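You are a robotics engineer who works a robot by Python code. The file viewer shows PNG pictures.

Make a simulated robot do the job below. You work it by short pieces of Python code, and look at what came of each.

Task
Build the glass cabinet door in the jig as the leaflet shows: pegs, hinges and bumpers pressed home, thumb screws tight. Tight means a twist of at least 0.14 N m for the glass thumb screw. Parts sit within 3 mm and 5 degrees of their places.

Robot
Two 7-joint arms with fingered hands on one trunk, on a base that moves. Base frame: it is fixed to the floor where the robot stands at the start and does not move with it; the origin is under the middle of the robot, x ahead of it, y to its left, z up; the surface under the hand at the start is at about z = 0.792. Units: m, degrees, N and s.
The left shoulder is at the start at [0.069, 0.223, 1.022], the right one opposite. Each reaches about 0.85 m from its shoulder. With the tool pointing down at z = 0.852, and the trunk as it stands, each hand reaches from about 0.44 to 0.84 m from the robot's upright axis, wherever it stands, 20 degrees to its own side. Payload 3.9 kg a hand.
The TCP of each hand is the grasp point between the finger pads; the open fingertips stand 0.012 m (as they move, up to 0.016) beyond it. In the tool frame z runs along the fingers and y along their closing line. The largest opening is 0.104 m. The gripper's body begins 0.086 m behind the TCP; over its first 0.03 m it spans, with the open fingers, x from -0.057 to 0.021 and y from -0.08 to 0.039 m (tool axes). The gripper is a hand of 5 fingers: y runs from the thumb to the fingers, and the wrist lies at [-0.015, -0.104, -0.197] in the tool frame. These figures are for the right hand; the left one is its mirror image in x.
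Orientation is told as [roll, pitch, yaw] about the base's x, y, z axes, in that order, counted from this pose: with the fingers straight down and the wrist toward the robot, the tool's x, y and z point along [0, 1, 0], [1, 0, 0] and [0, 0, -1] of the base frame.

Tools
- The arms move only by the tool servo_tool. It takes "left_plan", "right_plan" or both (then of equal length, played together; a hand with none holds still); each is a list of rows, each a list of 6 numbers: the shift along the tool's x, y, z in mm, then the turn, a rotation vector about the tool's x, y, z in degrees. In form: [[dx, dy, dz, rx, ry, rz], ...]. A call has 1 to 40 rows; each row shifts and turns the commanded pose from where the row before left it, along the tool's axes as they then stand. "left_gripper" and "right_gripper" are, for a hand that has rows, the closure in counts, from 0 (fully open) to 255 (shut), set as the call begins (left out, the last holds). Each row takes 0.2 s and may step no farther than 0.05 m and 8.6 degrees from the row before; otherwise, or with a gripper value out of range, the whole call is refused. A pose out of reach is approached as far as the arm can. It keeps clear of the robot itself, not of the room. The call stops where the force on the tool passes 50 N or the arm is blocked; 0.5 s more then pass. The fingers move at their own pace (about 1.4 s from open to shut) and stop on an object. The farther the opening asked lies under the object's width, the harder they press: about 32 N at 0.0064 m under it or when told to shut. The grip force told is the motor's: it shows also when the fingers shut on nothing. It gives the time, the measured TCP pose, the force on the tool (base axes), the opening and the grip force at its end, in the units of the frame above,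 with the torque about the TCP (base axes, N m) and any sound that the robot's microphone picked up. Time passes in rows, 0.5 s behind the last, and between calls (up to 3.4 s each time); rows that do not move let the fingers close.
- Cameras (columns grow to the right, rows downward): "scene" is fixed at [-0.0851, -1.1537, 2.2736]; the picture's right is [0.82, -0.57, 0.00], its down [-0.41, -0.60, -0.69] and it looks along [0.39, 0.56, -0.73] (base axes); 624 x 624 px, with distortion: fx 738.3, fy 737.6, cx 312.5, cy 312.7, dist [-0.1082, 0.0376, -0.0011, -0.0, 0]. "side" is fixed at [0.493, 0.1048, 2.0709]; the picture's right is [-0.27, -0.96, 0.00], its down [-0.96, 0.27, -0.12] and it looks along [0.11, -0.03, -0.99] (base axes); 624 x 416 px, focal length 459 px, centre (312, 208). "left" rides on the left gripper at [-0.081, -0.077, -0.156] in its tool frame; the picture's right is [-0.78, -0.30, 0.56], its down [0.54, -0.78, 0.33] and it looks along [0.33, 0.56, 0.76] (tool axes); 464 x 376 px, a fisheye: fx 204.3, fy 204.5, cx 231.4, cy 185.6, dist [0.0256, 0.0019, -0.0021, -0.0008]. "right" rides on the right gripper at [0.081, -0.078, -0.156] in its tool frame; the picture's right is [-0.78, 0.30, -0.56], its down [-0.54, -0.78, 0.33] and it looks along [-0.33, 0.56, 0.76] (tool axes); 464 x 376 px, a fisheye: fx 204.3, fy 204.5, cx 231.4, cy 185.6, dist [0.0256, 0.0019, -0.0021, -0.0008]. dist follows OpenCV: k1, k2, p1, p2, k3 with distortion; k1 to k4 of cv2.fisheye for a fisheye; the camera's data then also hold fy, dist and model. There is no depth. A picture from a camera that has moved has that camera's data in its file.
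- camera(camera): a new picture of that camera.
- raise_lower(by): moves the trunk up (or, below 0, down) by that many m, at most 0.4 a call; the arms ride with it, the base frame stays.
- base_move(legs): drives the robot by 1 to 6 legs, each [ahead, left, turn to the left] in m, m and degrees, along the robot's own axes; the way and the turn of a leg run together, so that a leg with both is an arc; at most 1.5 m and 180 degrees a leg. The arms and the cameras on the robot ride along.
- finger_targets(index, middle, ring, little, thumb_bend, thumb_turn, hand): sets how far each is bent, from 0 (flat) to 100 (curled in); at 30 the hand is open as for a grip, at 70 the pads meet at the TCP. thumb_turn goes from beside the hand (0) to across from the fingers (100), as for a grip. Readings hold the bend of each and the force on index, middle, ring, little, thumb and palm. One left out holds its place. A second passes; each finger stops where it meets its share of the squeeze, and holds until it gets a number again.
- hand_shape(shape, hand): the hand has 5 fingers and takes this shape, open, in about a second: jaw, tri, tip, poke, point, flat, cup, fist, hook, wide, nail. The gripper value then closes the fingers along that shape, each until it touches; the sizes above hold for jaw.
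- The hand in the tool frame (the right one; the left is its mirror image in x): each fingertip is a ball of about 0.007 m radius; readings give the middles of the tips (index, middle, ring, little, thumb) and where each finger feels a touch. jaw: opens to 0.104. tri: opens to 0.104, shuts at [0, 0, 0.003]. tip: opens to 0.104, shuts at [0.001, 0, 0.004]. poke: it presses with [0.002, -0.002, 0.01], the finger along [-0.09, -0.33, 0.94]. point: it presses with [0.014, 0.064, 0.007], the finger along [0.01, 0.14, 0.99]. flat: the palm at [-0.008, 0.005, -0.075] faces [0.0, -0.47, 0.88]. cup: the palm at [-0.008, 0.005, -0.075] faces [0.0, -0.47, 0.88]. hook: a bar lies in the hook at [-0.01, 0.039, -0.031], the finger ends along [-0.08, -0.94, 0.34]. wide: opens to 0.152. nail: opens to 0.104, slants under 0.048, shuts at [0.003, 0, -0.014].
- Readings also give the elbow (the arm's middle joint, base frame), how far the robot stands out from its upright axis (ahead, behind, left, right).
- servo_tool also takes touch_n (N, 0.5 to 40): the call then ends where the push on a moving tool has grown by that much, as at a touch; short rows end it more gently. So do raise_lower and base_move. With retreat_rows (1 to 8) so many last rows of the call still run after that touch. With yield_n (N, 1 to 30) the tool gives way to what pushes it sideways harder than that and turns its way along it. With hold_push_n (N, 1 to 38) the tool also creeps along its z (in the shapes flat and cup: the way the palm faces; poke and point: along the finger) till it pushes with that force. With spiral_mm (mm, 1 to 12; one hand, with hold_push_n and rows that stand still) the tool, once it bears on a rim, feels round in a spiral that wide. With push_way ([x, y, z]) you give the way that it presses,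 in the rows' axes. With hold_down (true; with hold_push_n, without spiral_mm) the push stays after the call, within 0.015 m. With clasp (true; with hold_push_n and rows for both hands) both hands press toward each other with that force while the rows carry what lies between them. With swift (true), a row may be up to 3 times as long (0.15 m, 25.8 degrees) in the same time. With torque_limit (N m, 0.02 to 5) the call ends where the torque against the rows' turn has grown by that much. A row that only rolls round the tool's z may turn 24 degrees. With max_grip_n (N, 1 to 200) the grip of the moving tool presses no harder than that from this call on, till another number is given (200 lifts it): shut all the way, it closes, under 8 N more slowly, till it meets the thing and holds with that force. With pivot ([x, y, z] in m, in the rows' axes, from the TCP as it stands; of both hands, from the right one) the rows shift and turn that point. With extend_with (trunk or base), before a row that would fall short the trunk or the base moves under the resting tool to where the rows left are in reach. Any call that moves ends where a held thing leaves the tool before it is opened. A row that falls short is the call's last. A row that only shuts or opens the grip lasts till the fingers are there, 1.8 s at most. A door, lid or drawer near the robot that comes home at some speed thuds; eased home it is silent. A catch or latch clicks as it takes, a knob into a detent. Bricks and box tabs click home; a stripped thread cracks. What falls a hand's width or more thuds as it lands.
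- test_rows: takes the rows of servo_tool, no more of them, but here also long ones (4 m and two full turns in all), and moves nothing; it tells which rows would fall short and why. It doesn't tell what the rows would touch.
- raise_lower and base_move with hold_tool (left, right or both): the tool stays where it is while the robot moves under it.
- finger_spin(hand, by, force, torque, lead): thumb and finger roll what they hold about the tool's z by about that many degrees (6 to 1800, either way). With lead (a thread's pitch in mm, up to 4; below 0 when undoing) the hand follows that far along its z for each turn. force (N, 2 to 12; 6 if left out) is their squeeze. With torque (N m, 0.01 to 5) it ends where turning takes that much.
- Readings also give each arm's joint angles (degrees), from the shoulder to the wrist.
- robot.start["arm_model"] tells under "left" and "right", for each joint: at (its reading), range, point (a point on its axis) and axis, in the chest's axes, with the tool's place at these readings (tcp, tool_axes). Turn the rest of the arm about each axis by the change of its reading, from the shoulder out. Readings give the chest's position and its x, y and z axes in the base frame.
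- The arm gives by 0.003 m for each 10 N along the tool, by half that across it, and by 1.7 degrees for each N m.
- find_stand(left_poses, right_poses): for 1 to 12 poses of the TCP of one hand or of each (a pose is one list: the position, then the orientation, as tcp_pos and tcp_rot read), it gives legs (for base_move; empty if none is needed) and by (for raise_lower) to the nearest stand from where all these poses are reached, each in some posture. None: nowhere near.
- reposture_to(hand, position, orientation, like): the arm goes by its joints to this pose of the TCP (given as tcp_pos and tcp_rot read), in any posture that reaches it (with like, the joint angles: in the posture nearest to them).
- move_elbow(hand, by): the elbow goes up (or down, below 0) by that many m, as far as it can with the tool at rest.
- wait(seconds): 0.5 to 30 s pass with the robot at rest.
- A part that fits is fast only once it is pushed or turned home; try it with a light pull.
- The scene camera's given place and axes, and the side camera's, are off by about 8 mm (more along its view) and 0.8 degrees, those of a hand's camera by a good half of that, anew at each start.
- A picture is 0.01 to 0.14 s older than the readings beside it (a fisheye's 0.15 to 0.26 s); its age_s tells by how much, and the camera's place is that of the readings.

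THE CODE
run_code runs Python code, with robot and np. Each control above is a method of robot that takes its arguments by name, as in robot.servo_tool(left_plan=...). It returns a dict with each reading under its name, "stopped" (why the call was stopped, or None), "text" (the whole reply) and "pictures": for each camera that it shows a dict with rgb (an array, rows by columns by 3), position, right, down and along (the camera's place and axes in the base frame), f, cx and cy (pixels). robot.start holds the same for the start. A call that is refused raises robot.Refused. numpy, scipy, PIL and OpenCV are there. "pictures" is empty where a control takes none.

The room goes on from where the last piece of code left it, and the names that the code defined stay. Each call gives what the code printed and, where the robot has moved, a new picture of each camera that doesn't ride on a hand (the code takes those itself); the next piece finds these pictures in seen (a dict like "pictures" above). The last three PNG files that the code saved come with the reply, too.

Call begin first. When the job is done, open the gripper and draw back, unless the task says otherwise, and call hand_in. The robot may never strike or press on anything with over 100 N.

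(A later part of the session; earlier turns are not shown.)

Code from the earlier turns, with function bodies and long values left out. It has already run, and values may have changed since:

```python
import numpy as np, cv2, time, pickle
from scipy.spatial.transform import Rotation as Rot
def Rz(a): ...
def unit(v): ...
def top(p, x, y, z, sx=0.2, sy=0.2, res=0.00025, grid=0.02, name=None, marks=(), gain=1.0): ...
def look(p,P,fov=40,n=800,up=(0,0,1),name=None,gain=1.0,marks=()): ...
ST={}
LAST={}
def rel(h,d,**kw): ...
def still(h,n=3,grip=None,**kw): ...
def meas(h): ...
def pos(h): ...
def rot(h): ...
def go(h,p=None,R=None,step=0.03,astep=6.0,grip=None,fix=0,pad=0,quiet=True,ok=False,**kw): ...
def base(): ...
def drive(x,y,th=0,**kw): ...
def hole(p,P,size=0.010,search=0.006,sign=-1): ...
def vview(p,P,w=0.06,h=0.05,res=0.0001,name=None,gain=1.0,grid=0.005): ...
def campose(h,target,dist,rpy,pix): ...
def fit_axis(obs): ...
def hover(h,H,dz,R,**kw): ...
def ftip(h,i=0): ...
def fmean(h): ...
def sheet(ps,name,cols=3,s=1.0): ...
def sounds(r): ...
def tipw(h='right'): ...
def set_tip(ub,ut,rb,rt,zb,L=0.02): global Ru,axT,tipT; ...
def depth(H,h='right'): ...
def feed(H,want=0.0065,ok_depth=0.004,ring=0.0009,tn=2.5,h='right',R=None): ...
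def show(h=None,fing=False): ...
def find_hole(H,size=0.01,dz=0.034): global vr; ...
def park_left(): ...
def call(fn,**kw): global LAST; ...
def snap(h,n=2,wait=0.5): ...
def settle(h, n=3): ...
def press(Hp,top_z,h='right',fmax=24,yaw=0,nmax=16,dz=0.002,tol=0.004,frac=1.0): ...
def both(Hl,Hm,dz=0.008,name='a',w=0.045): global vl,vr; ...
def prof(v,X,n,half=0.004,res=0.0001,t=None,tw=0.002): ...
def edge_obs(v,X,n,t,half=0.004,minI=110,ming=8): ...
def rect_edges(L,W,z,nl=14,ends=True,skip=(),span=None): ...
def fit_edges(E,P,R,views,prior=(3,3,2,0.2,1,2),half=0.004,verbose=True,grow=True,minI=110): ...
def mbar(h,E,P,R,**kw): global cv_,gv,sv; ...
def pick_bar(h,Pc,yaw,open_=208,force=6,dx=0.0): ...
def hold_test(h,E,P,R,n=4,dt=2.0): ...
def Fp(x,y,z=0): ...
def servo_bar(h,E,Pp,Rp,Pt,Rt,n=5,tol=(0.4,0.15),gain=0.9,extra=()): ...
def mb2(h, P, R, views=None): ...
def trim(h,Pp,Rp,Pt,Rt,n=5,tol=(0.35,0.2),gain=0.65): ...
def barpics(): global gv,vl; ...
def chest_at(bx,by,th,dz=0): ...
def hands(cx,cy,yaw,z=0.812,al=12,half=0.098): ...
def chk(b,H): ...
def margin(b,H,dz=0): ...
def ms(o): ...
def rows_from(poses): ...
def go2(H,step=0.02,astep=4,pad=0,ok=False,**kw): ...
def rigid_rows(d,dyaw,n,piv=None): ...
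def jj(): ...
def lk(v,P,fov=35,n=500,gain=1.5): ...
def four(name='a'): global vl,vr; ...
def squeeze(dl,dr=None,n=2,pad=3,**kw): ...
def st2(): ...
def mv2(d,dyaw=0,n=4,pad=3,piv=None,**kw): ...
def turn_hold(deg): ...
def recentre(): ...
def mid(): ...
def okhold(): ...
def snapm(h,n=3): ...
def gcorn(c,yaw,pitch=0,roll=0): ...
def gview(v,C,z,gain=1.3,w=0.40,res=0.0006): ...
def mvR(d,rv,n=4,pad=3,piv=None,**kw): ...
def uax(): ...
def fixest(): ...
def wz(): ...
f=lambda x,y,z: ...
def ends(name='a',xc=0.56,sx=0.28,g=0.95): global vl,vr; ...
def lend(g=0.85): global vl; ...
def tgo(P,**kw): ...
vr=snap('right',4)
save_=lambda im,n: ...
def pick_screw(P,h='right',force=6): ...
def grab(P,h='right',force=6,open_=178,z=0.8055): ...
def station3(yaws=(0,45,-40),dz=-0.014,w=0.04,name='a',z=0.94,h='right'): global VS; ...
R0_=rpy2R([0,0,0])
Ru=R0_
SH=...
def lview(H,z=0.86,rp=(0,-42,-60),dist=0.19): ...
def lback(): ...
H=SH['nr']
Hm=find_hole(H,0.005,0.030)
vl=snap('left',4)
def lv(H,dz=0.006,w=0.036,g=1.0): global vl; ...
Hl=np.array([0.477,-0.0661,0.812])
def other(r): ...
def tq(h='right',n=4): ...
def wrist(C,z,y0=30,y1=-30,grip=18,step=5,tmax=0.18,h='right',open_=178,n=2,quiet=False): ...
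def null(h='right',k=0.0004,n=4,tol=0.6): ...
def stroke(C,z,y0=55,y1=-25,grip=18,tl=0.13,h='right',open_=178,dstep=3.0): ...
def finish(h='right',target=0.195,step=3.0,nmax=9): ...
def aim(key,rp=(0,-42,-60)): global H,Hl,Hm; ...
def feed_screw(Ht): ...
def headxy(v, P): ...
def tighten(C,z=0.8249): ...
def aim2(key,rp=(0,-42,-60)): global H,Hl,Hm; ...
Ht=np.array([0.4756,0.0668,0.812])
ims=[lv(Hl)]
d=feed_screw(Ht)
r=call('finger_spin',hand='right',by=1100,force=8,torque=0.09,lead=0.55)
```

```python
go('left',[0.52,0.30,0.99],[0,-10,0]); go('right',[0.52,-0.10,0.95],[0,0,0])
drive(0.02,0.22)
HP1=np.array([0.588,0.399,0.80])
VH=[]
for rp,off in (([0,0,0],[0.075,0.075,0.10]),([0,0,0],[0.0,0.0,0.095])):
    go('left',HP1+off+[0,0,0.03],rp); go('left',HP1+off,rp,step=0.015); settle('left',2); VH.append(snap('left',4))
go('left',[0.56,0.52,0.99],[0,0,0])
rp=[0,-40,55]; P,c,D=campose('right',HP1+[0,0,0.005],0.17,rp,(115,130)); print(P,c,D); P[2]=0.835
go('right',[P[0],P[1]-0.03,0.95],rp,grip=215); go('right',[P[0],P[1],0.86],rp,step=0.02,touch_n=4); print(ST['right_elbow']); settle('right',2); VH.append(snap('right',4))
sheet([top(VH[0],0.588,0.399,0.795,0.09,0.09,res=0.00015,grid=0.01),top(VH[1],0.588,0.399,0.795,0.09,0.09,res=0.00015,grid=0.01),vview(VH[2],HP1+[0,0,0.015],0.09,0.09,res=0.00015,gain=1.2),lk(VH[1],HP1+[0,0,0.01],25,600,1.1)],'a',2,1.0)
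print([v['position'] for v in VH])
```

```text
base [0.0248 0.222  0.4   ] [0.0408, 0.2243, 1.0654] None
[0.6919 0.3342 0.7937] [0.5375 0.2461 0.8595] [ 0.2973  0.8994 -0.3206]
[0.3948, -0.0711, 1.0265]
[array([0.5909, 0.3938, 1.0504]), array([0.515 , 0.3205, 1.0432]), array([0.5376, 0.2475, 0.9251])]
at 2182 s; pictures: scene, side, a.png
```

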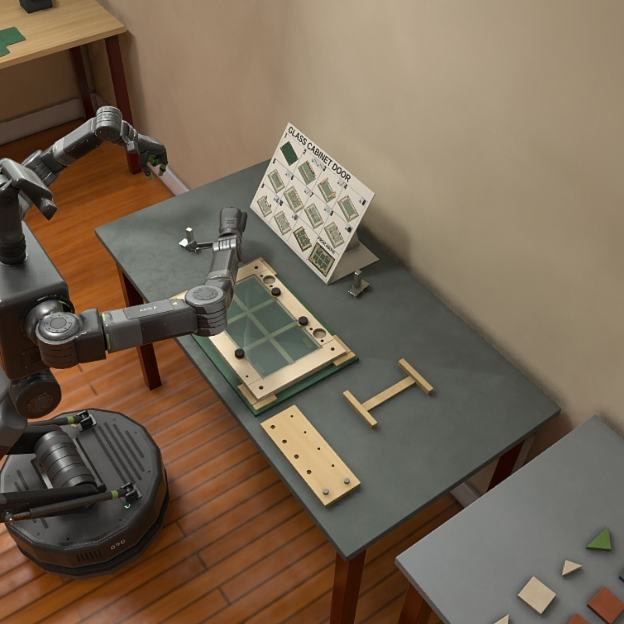

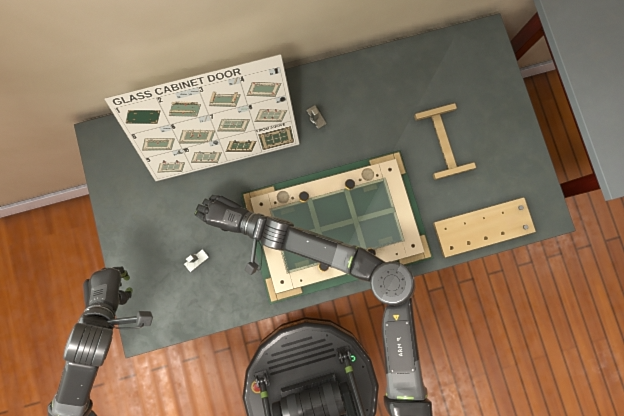

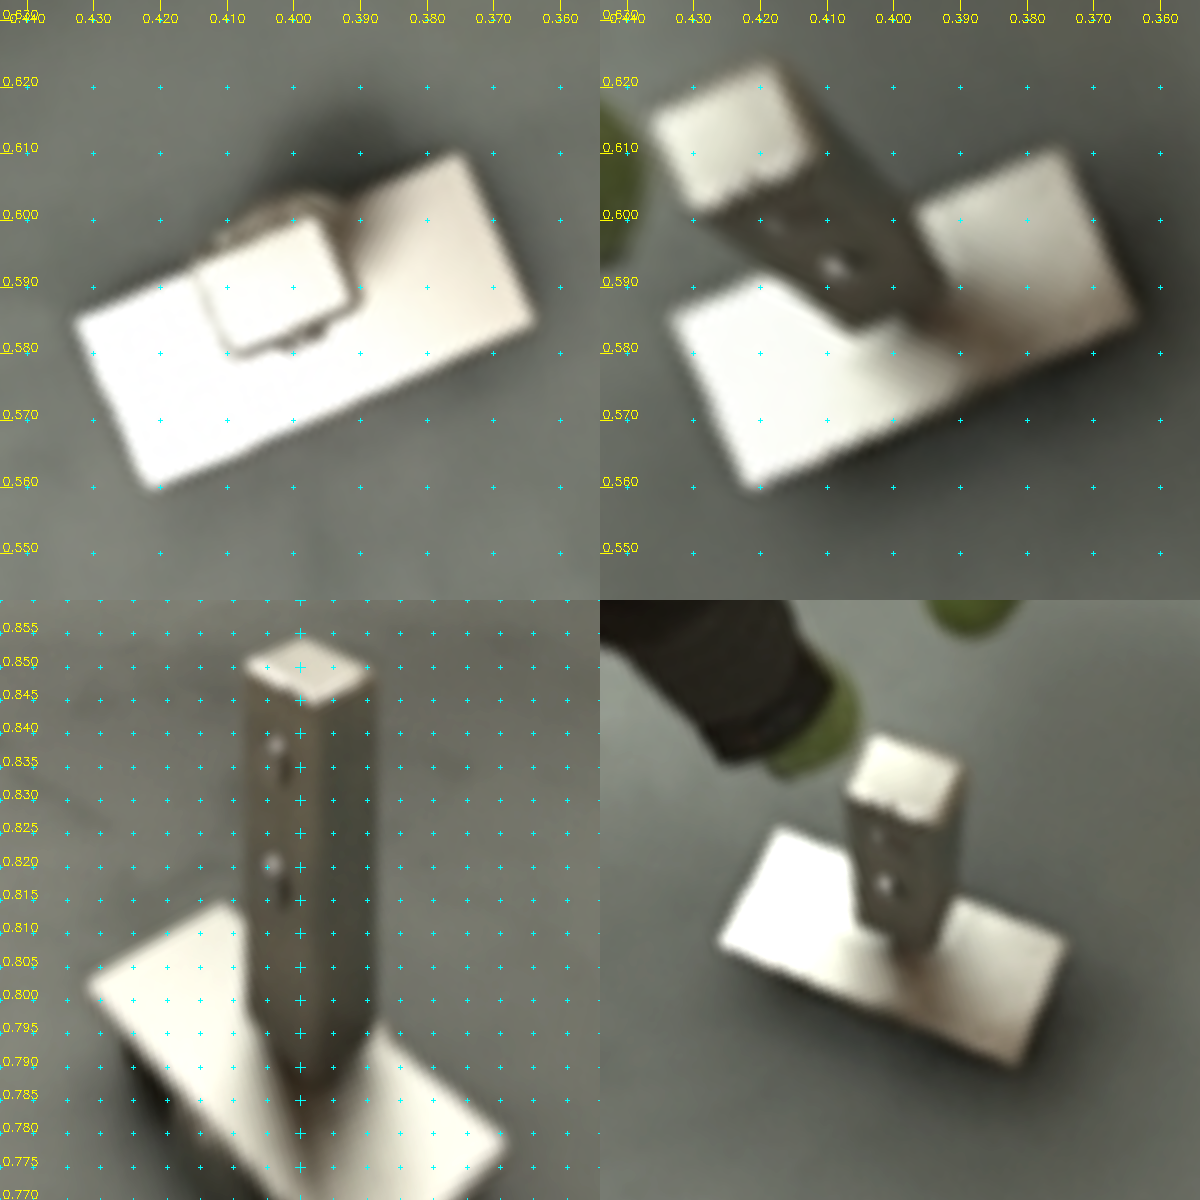

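```python
go('right',pos('right')+[-0.03,-0.05,0.10],None); go('right',[0.58,0.22,0.96],[0,0,23.6])
drive(0.03,0.33)
PH=np.array([0.5903,0.4009]); yh=23.6
go('right',[*PH,0.92],[0,0,yh],grip=180); go('right',[*PH,0.885],[0,0,yh],step=0.012); settle('right',2); jj()
v=snap('right',4)
sheet([top(v,PH[0],PH[1],0.795,0.09,0.09,res=0.00015,grid=0.01),top(v,PH[0],PH[1],0.848,0.06,0.06,res=0.0001,grid=0.005)],'a',2,1.0); print(v['position'])
```

```text
base [0.0297 0.3344 0.3   ] [0.0461, 0.3342, 1.0657] None
left [80.5, 52.6, -39.8, 106.2, 61.8, -98.9, 36.7] el [0.2842, 0.8105, 1.0083]
right [101.6, 13.5, -89.0, 89.4, 61.8, -69.8, 57.9] el [0.4087, 0.0558, 1.0753]
chest [0.0462, 0.3339, 1.0646] base [0.0297 0.3343 0.3   ]
[0.4863 0.4383 1.0382]
at 2192 s; pictures: scene, side, a.png
```

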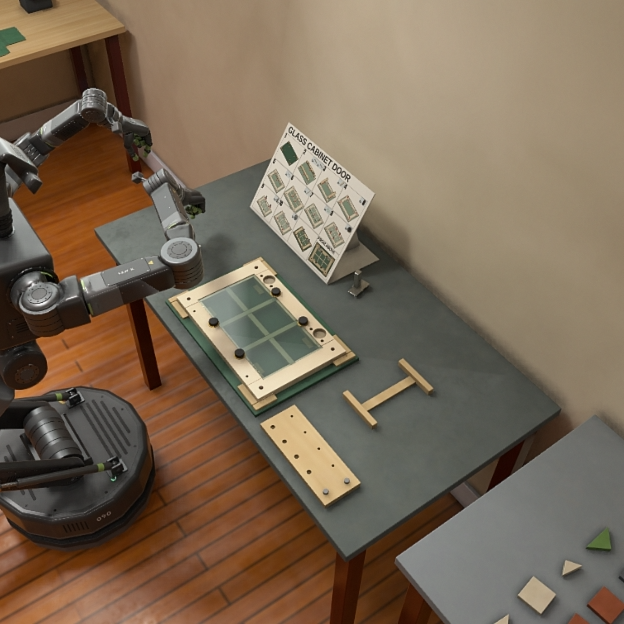

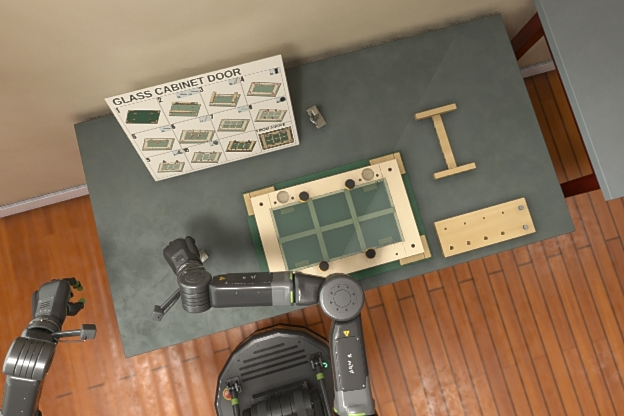

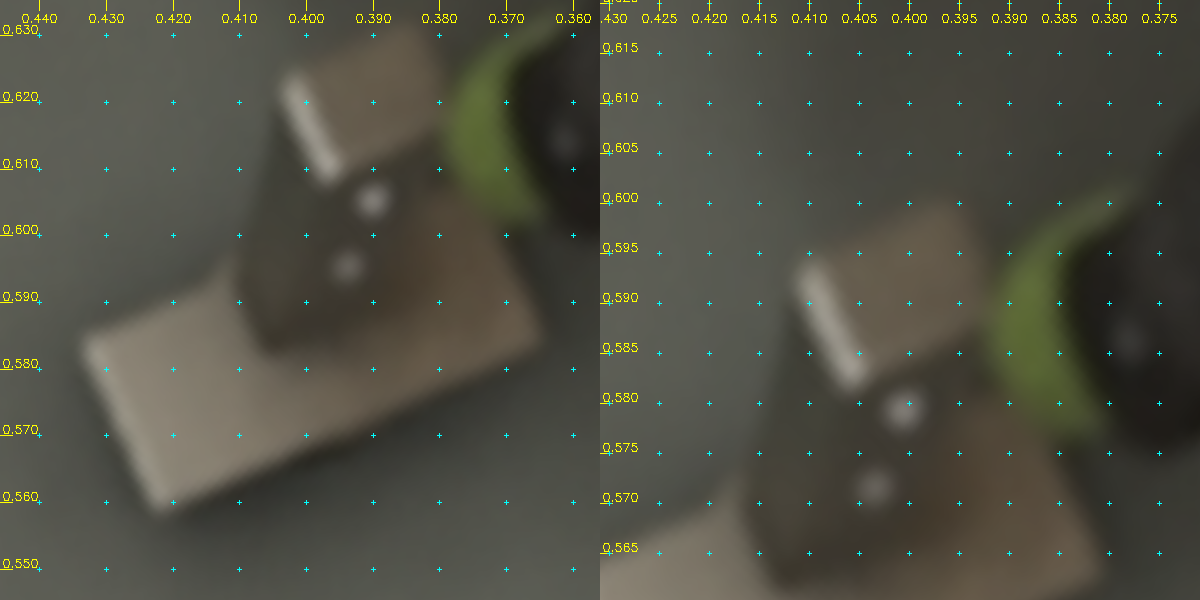

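```python
def grab_hinge(P,yaw,z=0.8325,force=10):
    go('right',[P[0],P[1],z],[0,0,yaw],step=0.004,touch_n=2.0)
    still('right',5,grip=255,max_grip_n=force); print('w',ST['right_width'],ST['right_grip_force'],fmean('right'),ST['right_fingertips'][0],ST['right_fingertips'][4],LAST.get('right_touch'))
    still('right',3); print('w',ST['right_width'],ST['right_grip_force'],fmean('right'),LAST.get('right_touch'))
    rel('right',[0,0,0.008],step=0.002,pad=3); print('w',ST['right_width'],ST['right_grip_force'],fmean('right'),LAST.get('right_touch'))
    rel('right',[0,0,0.06],step=0.008,pad=3); print('w',ST['right_width'],ST['right_grip_force'],fmean('right'),LAST.get('right_touch'))
grab_hinge([0.5905,0.4007],yh)
def stationH(yaws=(0,-40,35),z=0.95,name='a',dz=-0.02):
    global VS
    b=base(); x=b[0]+0.56; y=b[1]-0.04
    go('right',[x,y,z],[0,0,0],step=0.012,astep=4)
    rp=[0,-50,-60]; P,c,D=campose('left',[x,y,z-0.05],0.18,rp,(350,130))
    if np.linalg.norm(pos('left')-P)>0.004:
        go('left',P+[0,0.06,0.04],rp,grip=215); go('left',P,rp,touch_n=6); settle('left',2)
    print(ST['left_elbow'],c)
    VS=[]; ims=[]
    for yw in yaws:
        go('right',[x,y,z],[0,0,yw],astep=4,touch_n=8)
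        v=snap('left',4); VS.append((v,pos('right').copy(),rot('right').copy(),snap('right',3,0))); ims.append(vview(v,pos('right')+[0,0,dz],0.08,0.08,res=0.00016,gain=1.2))
    go('right',[x,y,z],[0,0,0],astep=4); sheet(ims,name,len(ims),1.0)
stationH()
```

```text
w 0.0082 9.7 [-0.07 -0.02  0.04] [0.0008, 0.0088, 0.0039] [0.0001, -0.0143, 0.003] [[0.0011, 0.0046, 0.0041], None, None, None, [-0.0003, -0.0087, 0.0022]]
w 0.0082 9.5 [-0.25 -0.19 -0.08] [[0.001, 0.0043, 0.0044], None, None, None, [0.0007, -0.009, 0.0031]]
w 0.0081 9.8 [-0.11  0.15 -1.12] [[0.0014, 0.005, 0.0032], None, None, None, [0.0001, -0.009, 0.0032]]
w 0.0081 9.6 [-0.05 -0.15 -0.66] [[0.0011, 0.0051, 0.0047], None, None, None, [-0.0001, -0.0089, 0.0033]]
[0.3232, 0.6559, 0.8581] [0.5477 0.4668 0.9295]
at 2223 s; pictures: scene, side, a.png
```

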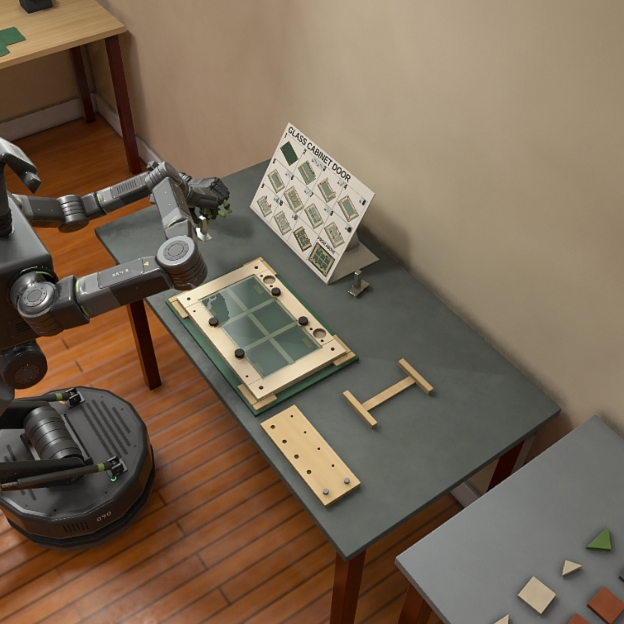

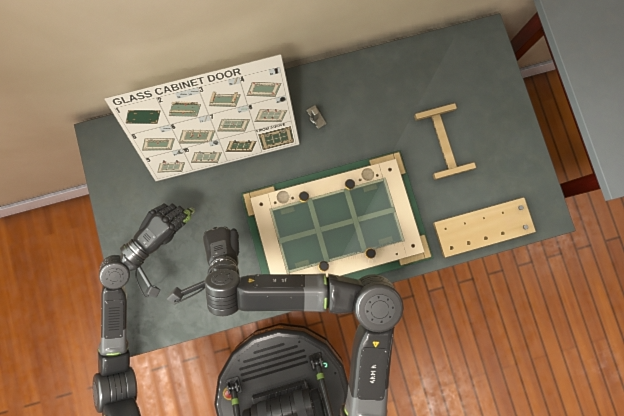

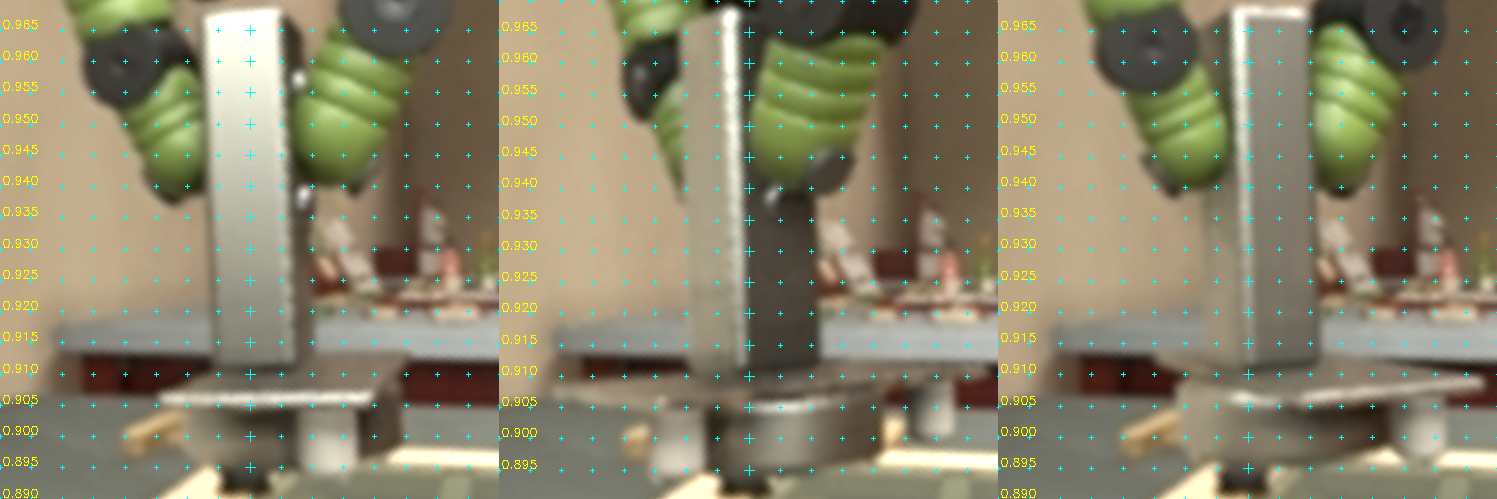

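```python
from scipy.optimize import least_squares
from scipy.ndimage import map_coordinates
HM=dict(fx0=-0.0135,fx1=0.0135,fy=0.0313,px0=0.0002,px1=0.0122,py=0.008,pz=0.056,ft=0.0015,cr=0.0172,cz=-0.0125,dx=-0.010,dy=0.025,dr=0.004,dz=-0.0115)
def hinge_lines(M=HM):
    L=[]
    f=[(M['fx0'],M['fy']),(M['fx1'],M['fy']),(M['fx1'],-M['fy']),(M['fx0'],-M['fy'])]
    L.append(np.array([[x,y,0] for x,y in f+f[:1]]))
    p=[(M['px0'],M['py']),(M['px1'],M['py']),(M['px1'],-M['py']),(M['px0'],-M['py'])]
    L.append(np.array([[x,y,M['pz']] for x,y in p+p[:1]]))
    for x,y in p: L.append(np.array([[x,y,0],[x,y,M['pz']]]))
    a=np.linspace(0,2*np.pi,37)
    L.append(np.c_[M['cr']*np.cos(a),M['cr']*np.sin(a),a*0+M['cz']])
    for s in (1,-1): L.append(np.c_[M['dx']+M['dr']*np.cos(a),s*M['dy']+M['dr']*np.sin(a),a*0+M['dz']])
    return L
def pj(q,X):
    X=np.atleast_2d(X)-q['position']; z=X@q['along']; return np.c_[q['cx']+q['f']*(X@q['right'])/z,q['cy']+q['f']*(X@q['down'])/z]
def overlay(v,P,R,fov=28,n=560,gain=1.2,c=None,draw=True):
    q=look(v,P+R@np.array([0,0,0.012]) if c is None else c,fov,n,gain=gain); im=np.ascontiguousarray(q['rgb']).copy()
    if draw:
        for l in hinge_lines():
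            cv2.polylines(im,[np.round(pj(q,P+l@R.T)*16).astype(np.int32)],False,(255,0,0),1,cv2.LINE_AA,4)
    return im,q
# first guess in base axes at yaw 0, then into the tool frame
Rh=Rot.from_rotvec(np.radians([-1.1,2.14,0])).as_matrix()
Ph=np.array([-0.0019,0.0007,-0.004])+Rh@np.array([-0.0062,0,-0.036])
tH=R0_.T@Ph; RH=R0_.T@Rh
def showH(name='a',draw=True):
    ims=[overlay(v,T+Rt@tH,Rt@RH,draw=draw)[0] for v,T,Rt,vr_ in VS]+[overlay(VS[0][3],VS[0][1]+VS[0][2]@tH,VS[0][2]@RH,fov=22,gain=1.6,draw=draw)[0]]
    sheet(ims,name,2,1.2)
showH('a'); 
```

```text
at 2223 s; pictures: a.png
```

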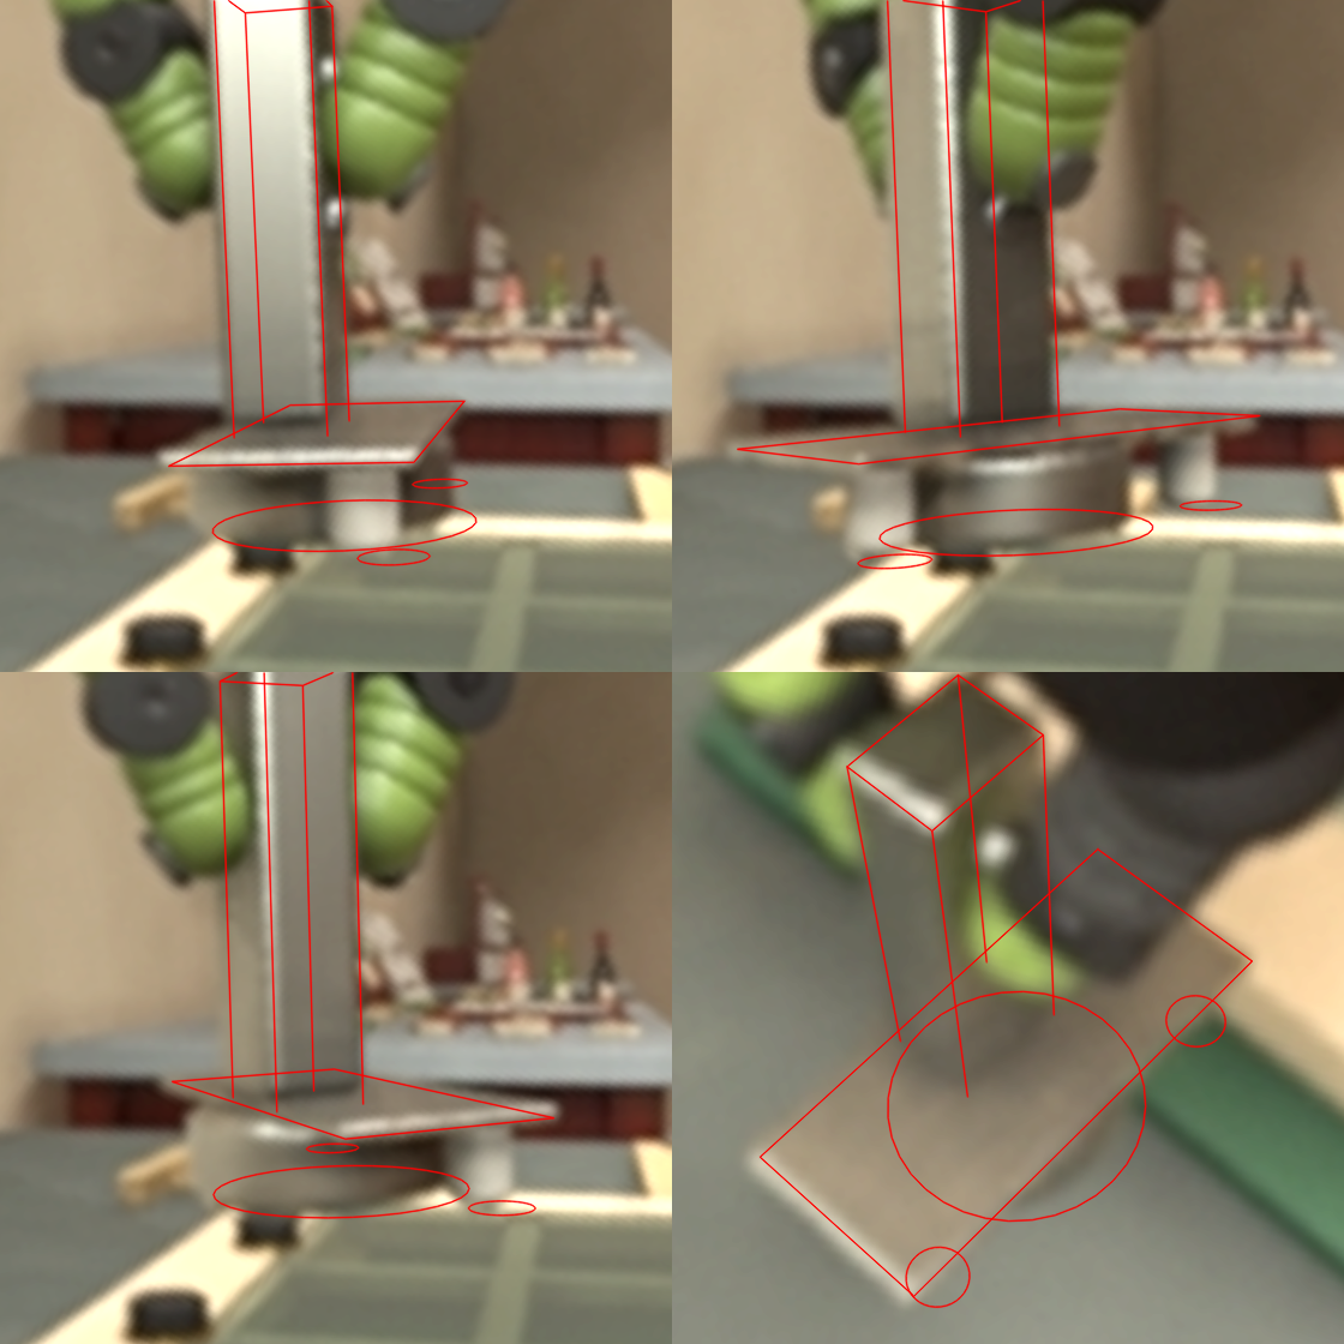

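```python
QS=[overlay(v,T+Rt@tH,Rt@RH)[1] for v,T,Rt,vr_ in VS]+[overlay(VS[0][3],VS[0][1]+VS[0][2]@tH,VS[0][2]@RH,fov=22,gain=1.6)[1]]
TS=[(T,Rt) for v,T,Rt,vr_ in VS]+[(VS[0][1],VS[0][2])]
def mk(x):
    M=dict(HM); M.update(fx0=x[0],fx1=x[1],fy=x[2],px0=x[3]-0.006,px1=x[3]+0.006,cr=x[4],dz=x[5],pz=x[6]); return M
def feat(M,name):
    k=name
    if k[0]=='f': return np.array([M['fx0'] if k[1]=='-' else M['fx1'],M['fy']*(1 if k[2]=='+' else -1),0])
    if k[0] in 'tp': return np.array([M['px0'] if k[1]=='-' else M['px1'],M['py']*(1 if k[2]=='+' else -1),M['pz'] if k[0]=='t' else 0])
    if k[0]=='d': return np.array([M['dx'],M['dy']*(1 if k[1]=='+' else -1),M['dz']])
def resid(obs,M,tH,RH,QS,TS,sh):
    out=[]
    for i,k,u,v_,w in obs:
        q=QS[i]; T,Rt=TS[i]; P=T+Rt@tH; R=Rt@RH; s=sh if i<len(QS)-1 else np.zeros(2)
        U=np.array([u,v_])/1.2+s
        if k[0] in 'ft': out+=list(w*(pj(q,P+R@feat(M,k))[0]-U))
        elif k[0]=='d':
            e=pj(q,P+R@feat(M,k))[0]-U; out+=[w*e[0],0.4*w*(e[1]+3)]
        elif k[0]=='p':
            a=pj(q,P+R@feat(M,k))[0]; b=pj(q,P+R@(feat(M,k)+[0,0,0.05]))[0]; out.append(w*(a[0]+(b[0]-a[0])*(U[1]-a[1])/(b[1]-a[1])-U[0]))
        elif k[0]=='c':
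            an=np.linspace(0,2*np.pi,90); X=pj(q,P+np.c_[M['cr']*np.cos(an),M['cr']*np.sin(an),an*0-0.006]@R.T)[:,0]; out.append(w*((X.min() if k[1]=='l' else X.max())-U[0]))
    return out
obs=[(0,'f++',160,455,1),(0,'f-+',416,451,1),(0,'d+',366,546,1),(0,'cl',187,500,1),(0,'cr',453,490,.5),(0,'p++',213,30,1),(0,'p++',221,410,1),(0,'p-+',311,30,.7),(0,'p-+',323,400,.7),(0,'p--',345,300,.7),
     (1,'d+',208,557,1),(1,'d-',515.5,506,1),(1,'cr',458,490,1),(1,'p++',214,50,1),(1,'p++',225,410,1),(1,'p--',381,400,1),(1,'f++',56,448,.6),(1,'f--',586,418,.6),(1,'p-+',276,30,.6),(1,'p-+',289,400,.6),
     (2,'d+',481,531,.7),(2,'cl',187,480,1),(2,'f-+',558,436,1),(2,'f+-',165,408,.6),(2,'p-+',353,28,1),(2,'p-+',360,408,1),(2,'p+-',220,388,.7),
     (3,'f++',76,488,1),(3,'f-+',236,633,1),(3,'f--',580,286,.7),(3,'t++',176,98,1),(3,'t-+',263,156,1)]
x0=np.r_[np.zeros(8),[-17,11,32,3,17.2,-11,56]]
t0=tH+RH@np.array([0.003,0,0]); Rg=RH.copy()
def un(x): return mk(x[8:]/1000),t0+x[:3]/1000,Rot.from_rotvec(np.radians(x[3:6])).as_matrix()@Rg,x[6:8]
s=least_squares(lambda x:np.r_[resid(obs,un(x)[0],un(x)[1],un(x)[2],QS,TS,un(x)[3]),x[6:8]*0.2,(x[8:]-x0[8:])*1.0],x0,loss='soft_l1',f_scale=3)
M_,tH,RH,sh=un(s.x); print(s.x.round(2),np.round(s.fun,1)); HM.update(M_)
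print('hinge in base axes at yaw 0:',R0_@tH,np.degrees(Rot.from_matrix(R0_@RH).as_rotvec()))
showH('a')
```

```text
[  0.38   0.09  -0.06  -0.42   0.88  -0.81   0.33   4.63 -16.5   11.22  32.13   3.74  17.26 -11.45  55.23] [ 0.7  0.9 -0.6  2.2  0.8  1.9 -2.2 -1.5  1.1  5.4 -1.1 -1.2 -3.6 -2.8 -1.5  0.5 -0.9  0.4  2.9  1.1 -0.7 -1.7 -4.6  0.5 -2.5 -1.4 -3.5  0.9  0.5  1.9  1.9
  0.9 -1.2 -1.  -2.4 -0.5  4.2  0.5  0.1  1.4 -2.4 -0.4 -0.6  0.5 -2.5 -0.3  2.1  0.1  0.9  0.5  0.2  0.1  0.7  0.1 -0.5 -0.8]
hinge in base axes at yaw 0: [-0.0064  0.0004 -0.0398] [-0.2388  1.7119  0.8236]
at 2223 s; pictures: a.png
```

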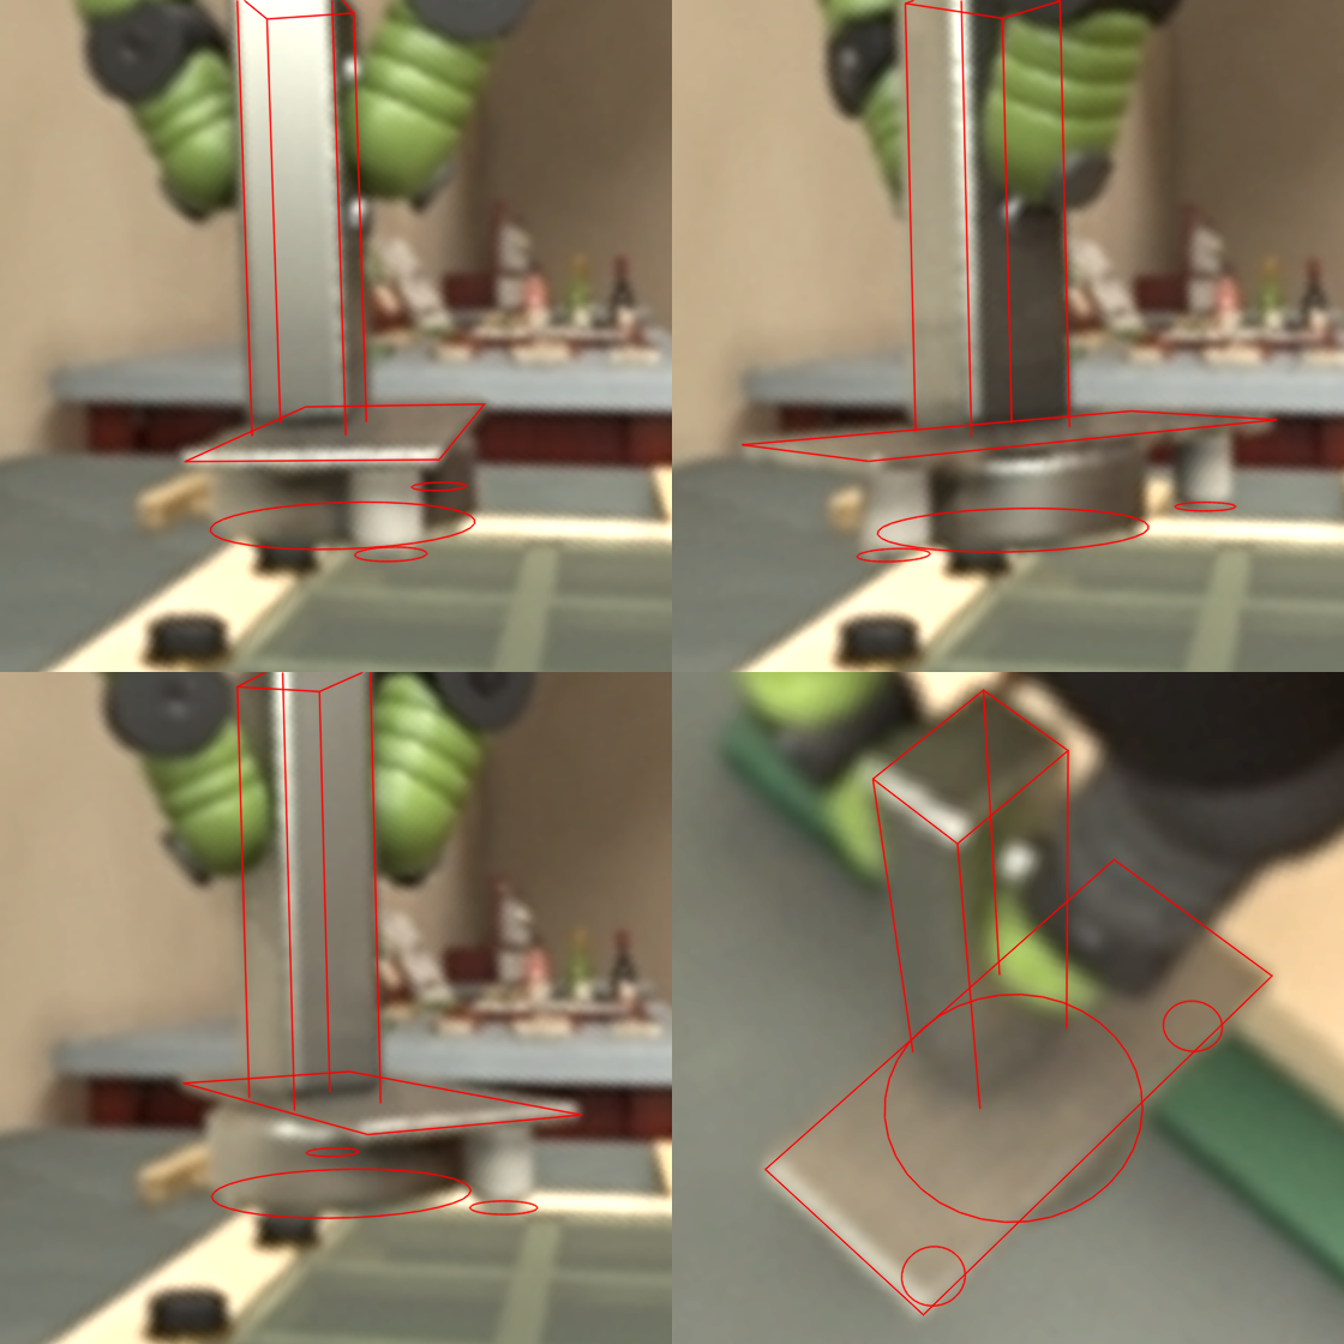

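```python
go('left',pos('left')+[-0.10,0.06,0.10],None)
drive(0.09,0.09)
def hpose(C,yaw,dz):
    # hand pose that puts the flange top dz above its seat height reference (cup bottom dz over the stile)
    R=Rz(yaw)@RH.T; return np.array([C[0],C[1],0.812+0.0127+dz])-R@tH,R
def hgo(C,yaw,dz,**kw):
    p,R=hpose(C,yaw,dz); return go('right',p,R,**kw)
def measure_cup(sy,rp=(0,-42,-50)):
    global vr,vl,CUP,YAW,D1,D2
    C=Fp(0.114,sy*0.122,0.02); D=[Fp(0.104,sy*0.122+0.025,0.02),Fp(0.104,sy*0.122-0.025,0.02)]
    hgo(C+[0.03,-0.03,0],0,0.06,step=0.015); hgo(C+[0.025,-0.025,0],0,0.025,step=0.008); settle('right',2)
    vr=snap('right',4); Dr=[hole(vr,d,0.008,0.004) for d in D]; print('right',Dr,'prior',D)
    lview(C,rp=rp,dist=0.2); settle('left',2); vl=snap('left',4); Dl=[hole(vl,d,0.008,0.006) for d in D]; print('left',Dl)
    sheet([top(v,C[0],C[1],0.812,0.06,0.08,res=0.00012,grid=0.005) for v in (vr,vl)],'a',2,1.0)
    return Dr,Dl
P,c,D=campose('left',Fp(0.114,0.122,0.02),0.2,[0,-42,-50],(350,130)); print(P,c)
go('left',[0.70,0.30,0.97],[0,-42,-50])
Dr,Dl=measure_cup(1)
```

```text
base [0.0903 0.0885 0.5   ] [0.1056, 0.0903, 1.0672] None
[0.7751 0.2323 0.8078] [0.6151 0.2991 0.8707]
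right [array([0.6801, 0.1485, 0.812 ]), array([0.6799, 0.0985, 0.812 ])] prior [array([0.6803, 0.1483, 0.812 ]), array([0.6804, 0.0983, 0.812 ])]
left elbow [0.3623, 0.4638, 0.8735]
left [array([0.6801, 0.1486, 0.812 ]), array([0.6796, 0.099 , 0.812 ])]
at 2242 s; pictures: scene, side, a.png
```

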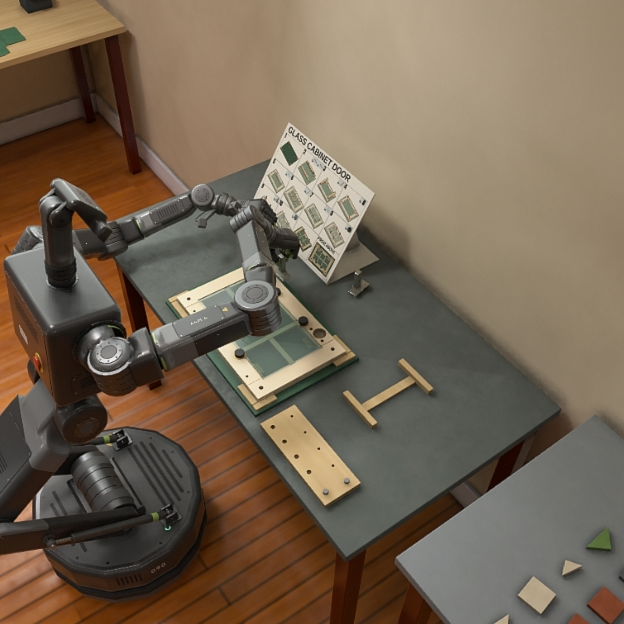

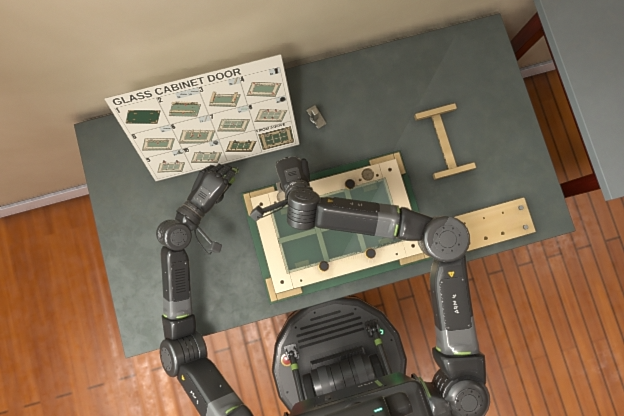

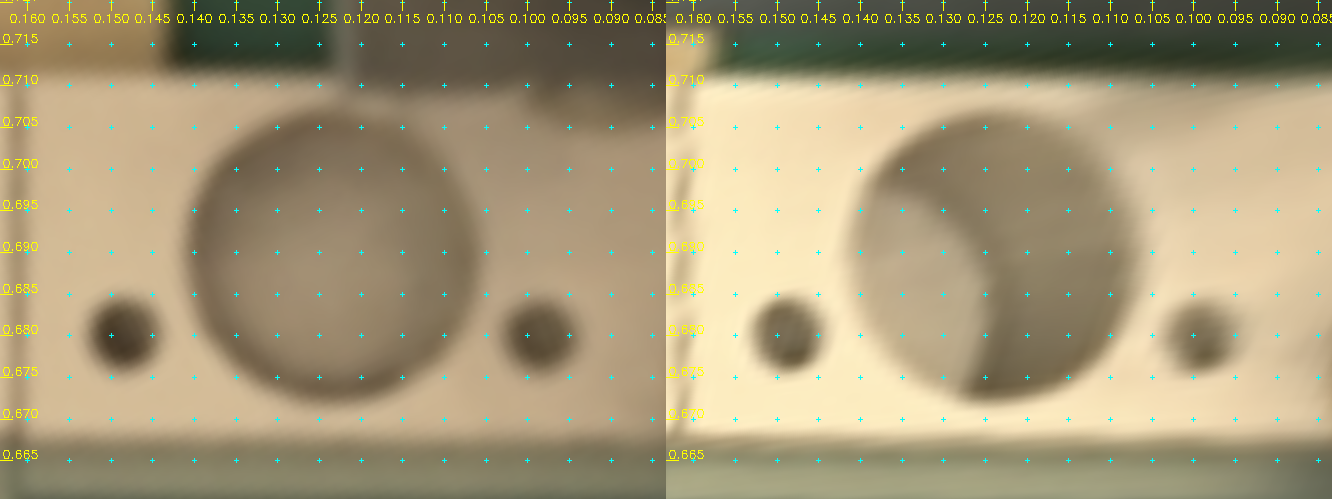

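```python
HM['dx']=-0.0095; tH=tH+RH@np.array([-0.0003,0,0])
CUP=np.array([0.6895,0.1235,0.812]); YAW=-0.1
hgo(CUP,YAW,0.025,step=0.008); hgo(CUP,YAW,0.004,step=0.002,touch_n=2)
def checkH(name='a',fov=22):
    global vl,vr
    vl=snap('left',4); vr=snap('right',4,0); P=pos('right')+rot('right')@tH; R=rot('right')@RH; ims=[]
    for v,g in ((vl,1.0),(vr,1.4)):
        for dr in (False,True):
            im,q=overlay(v,P,R,fov=fov,n=600,gain=g,c=CUP+[0,0,0.012],draw=dr)
            if dr:
                a=np.linspace(0,2*np.pi,37)
                for c,r_ in (((0,0),0.0175),((-0.0095,0.025),0.004),((-0.0095,-0.025),0.004)):
                    X=CUP+np.c_[c[0]+r_*np.cos(a),c[1]+r_*np.sin(a),a*0]@Rz(YAW).T
                    cv2.polylines(im,[np.round(pj(q,X)*16).astype(np.int32)],False,(0,255,255),1,cv2.LINE_AA,4)
            ims.append(im)
    sheet(ims,name,2,1.1); print('hinge origin',P,np.degrees(Rot.from_matrix(R).as_rotvec()))
checkH()
```

```text
hinge origin [0.6894 0.1239 0.8286] [ 0.0698 -0.0263 -0.0338]
at 2247 s; pictures: scene, side, a.png
```

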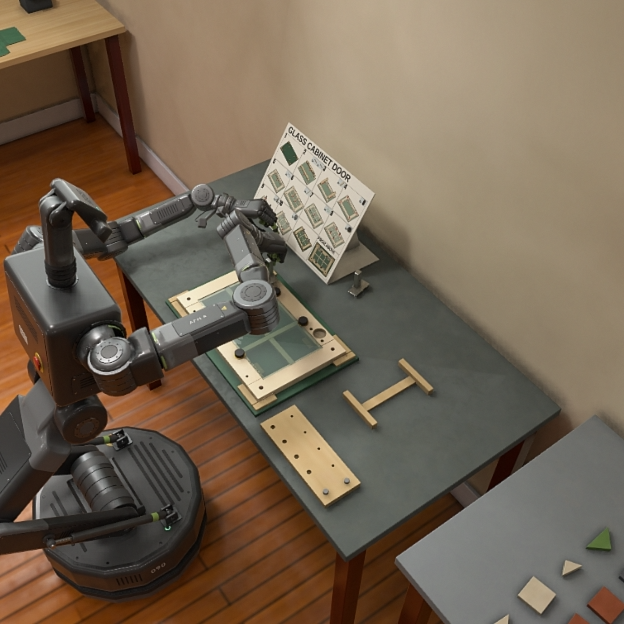

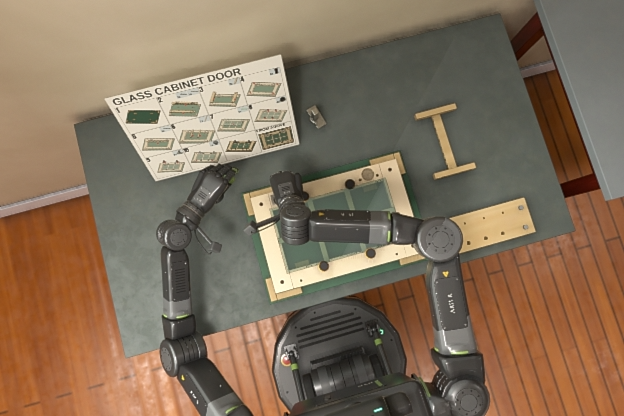

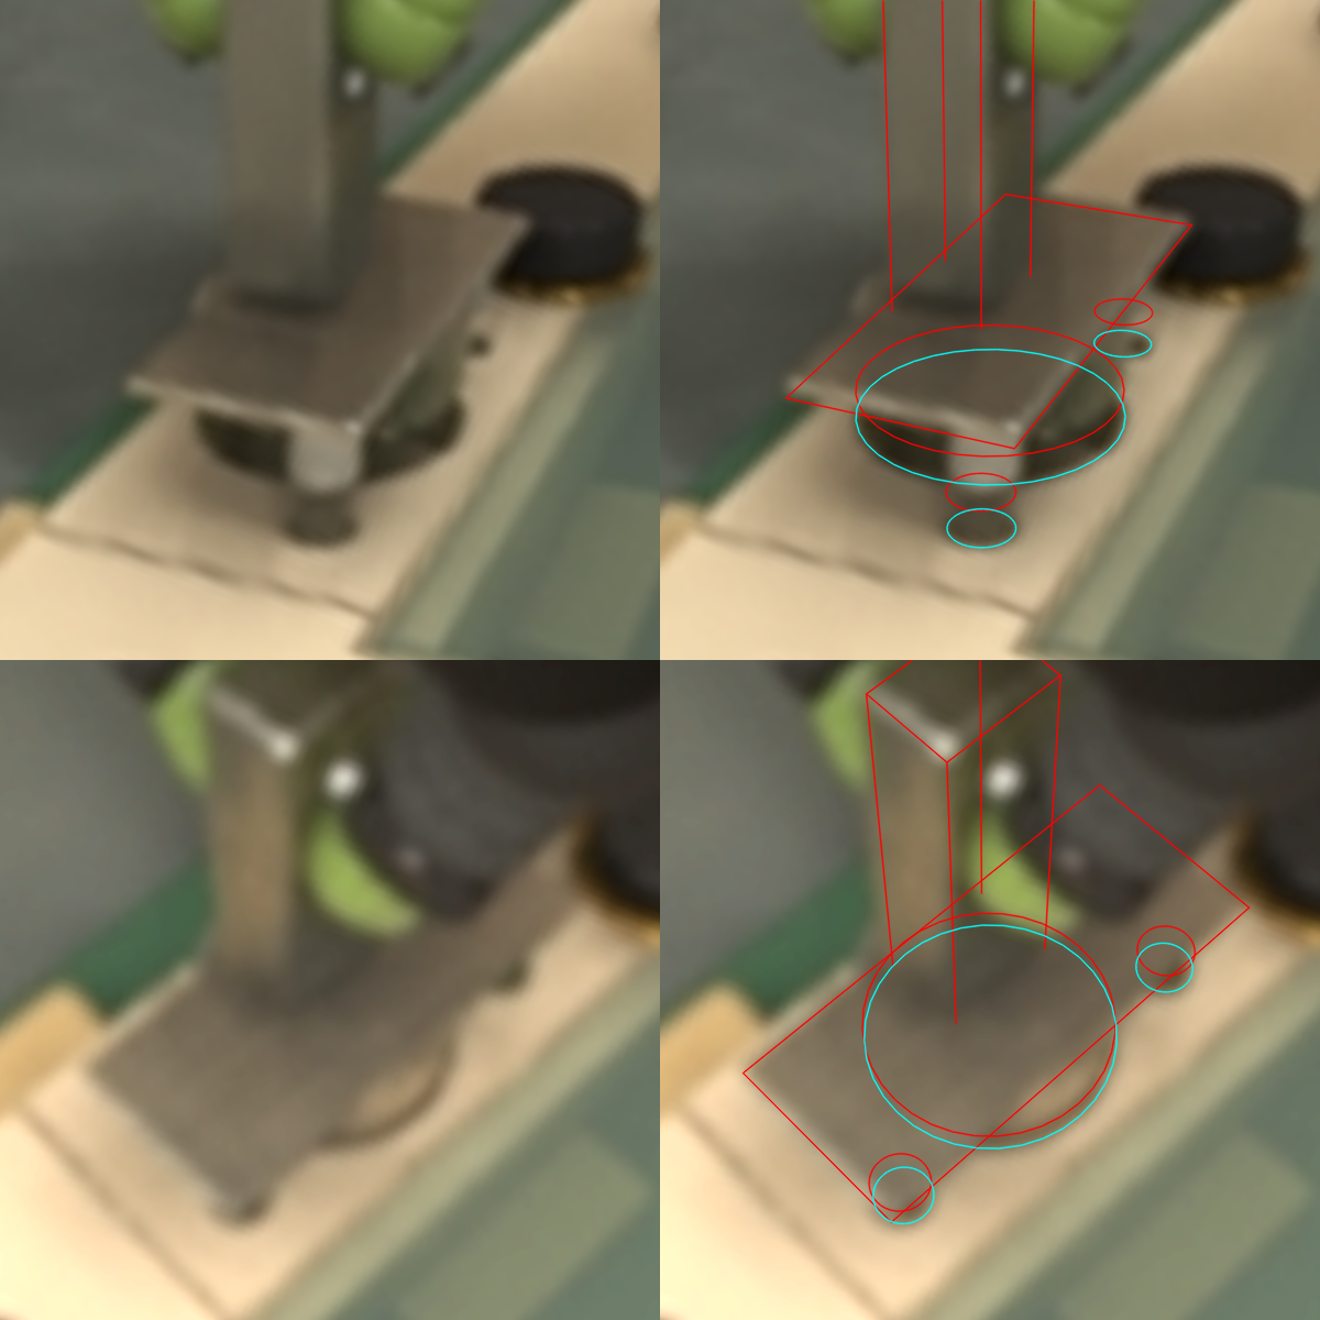

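```python
def hdepth(): return 0.812+0.0127-(meas('right')[0]+meas('right')[1]@tH)[2]
r=hgo(CUP+[0.0002,0.0002,0],YAW,-0.010,step=0.0005,touch_n=2.0,ok=True); still('right',3); print('depth',round(hdepth(),4),fmean('right'),ST['right_torque'],sounds(r))
checkH()
```

```text
depth 0.009 [-0.48 -0.02 -0.86] [-0.02, -0.03, -0.01] []
hinge origin [0.6897 0.1236 0.815 ] [ 0.0654 -0.0513 -0.0375]
at 2254 s; pictures: scene, side, a.png
```

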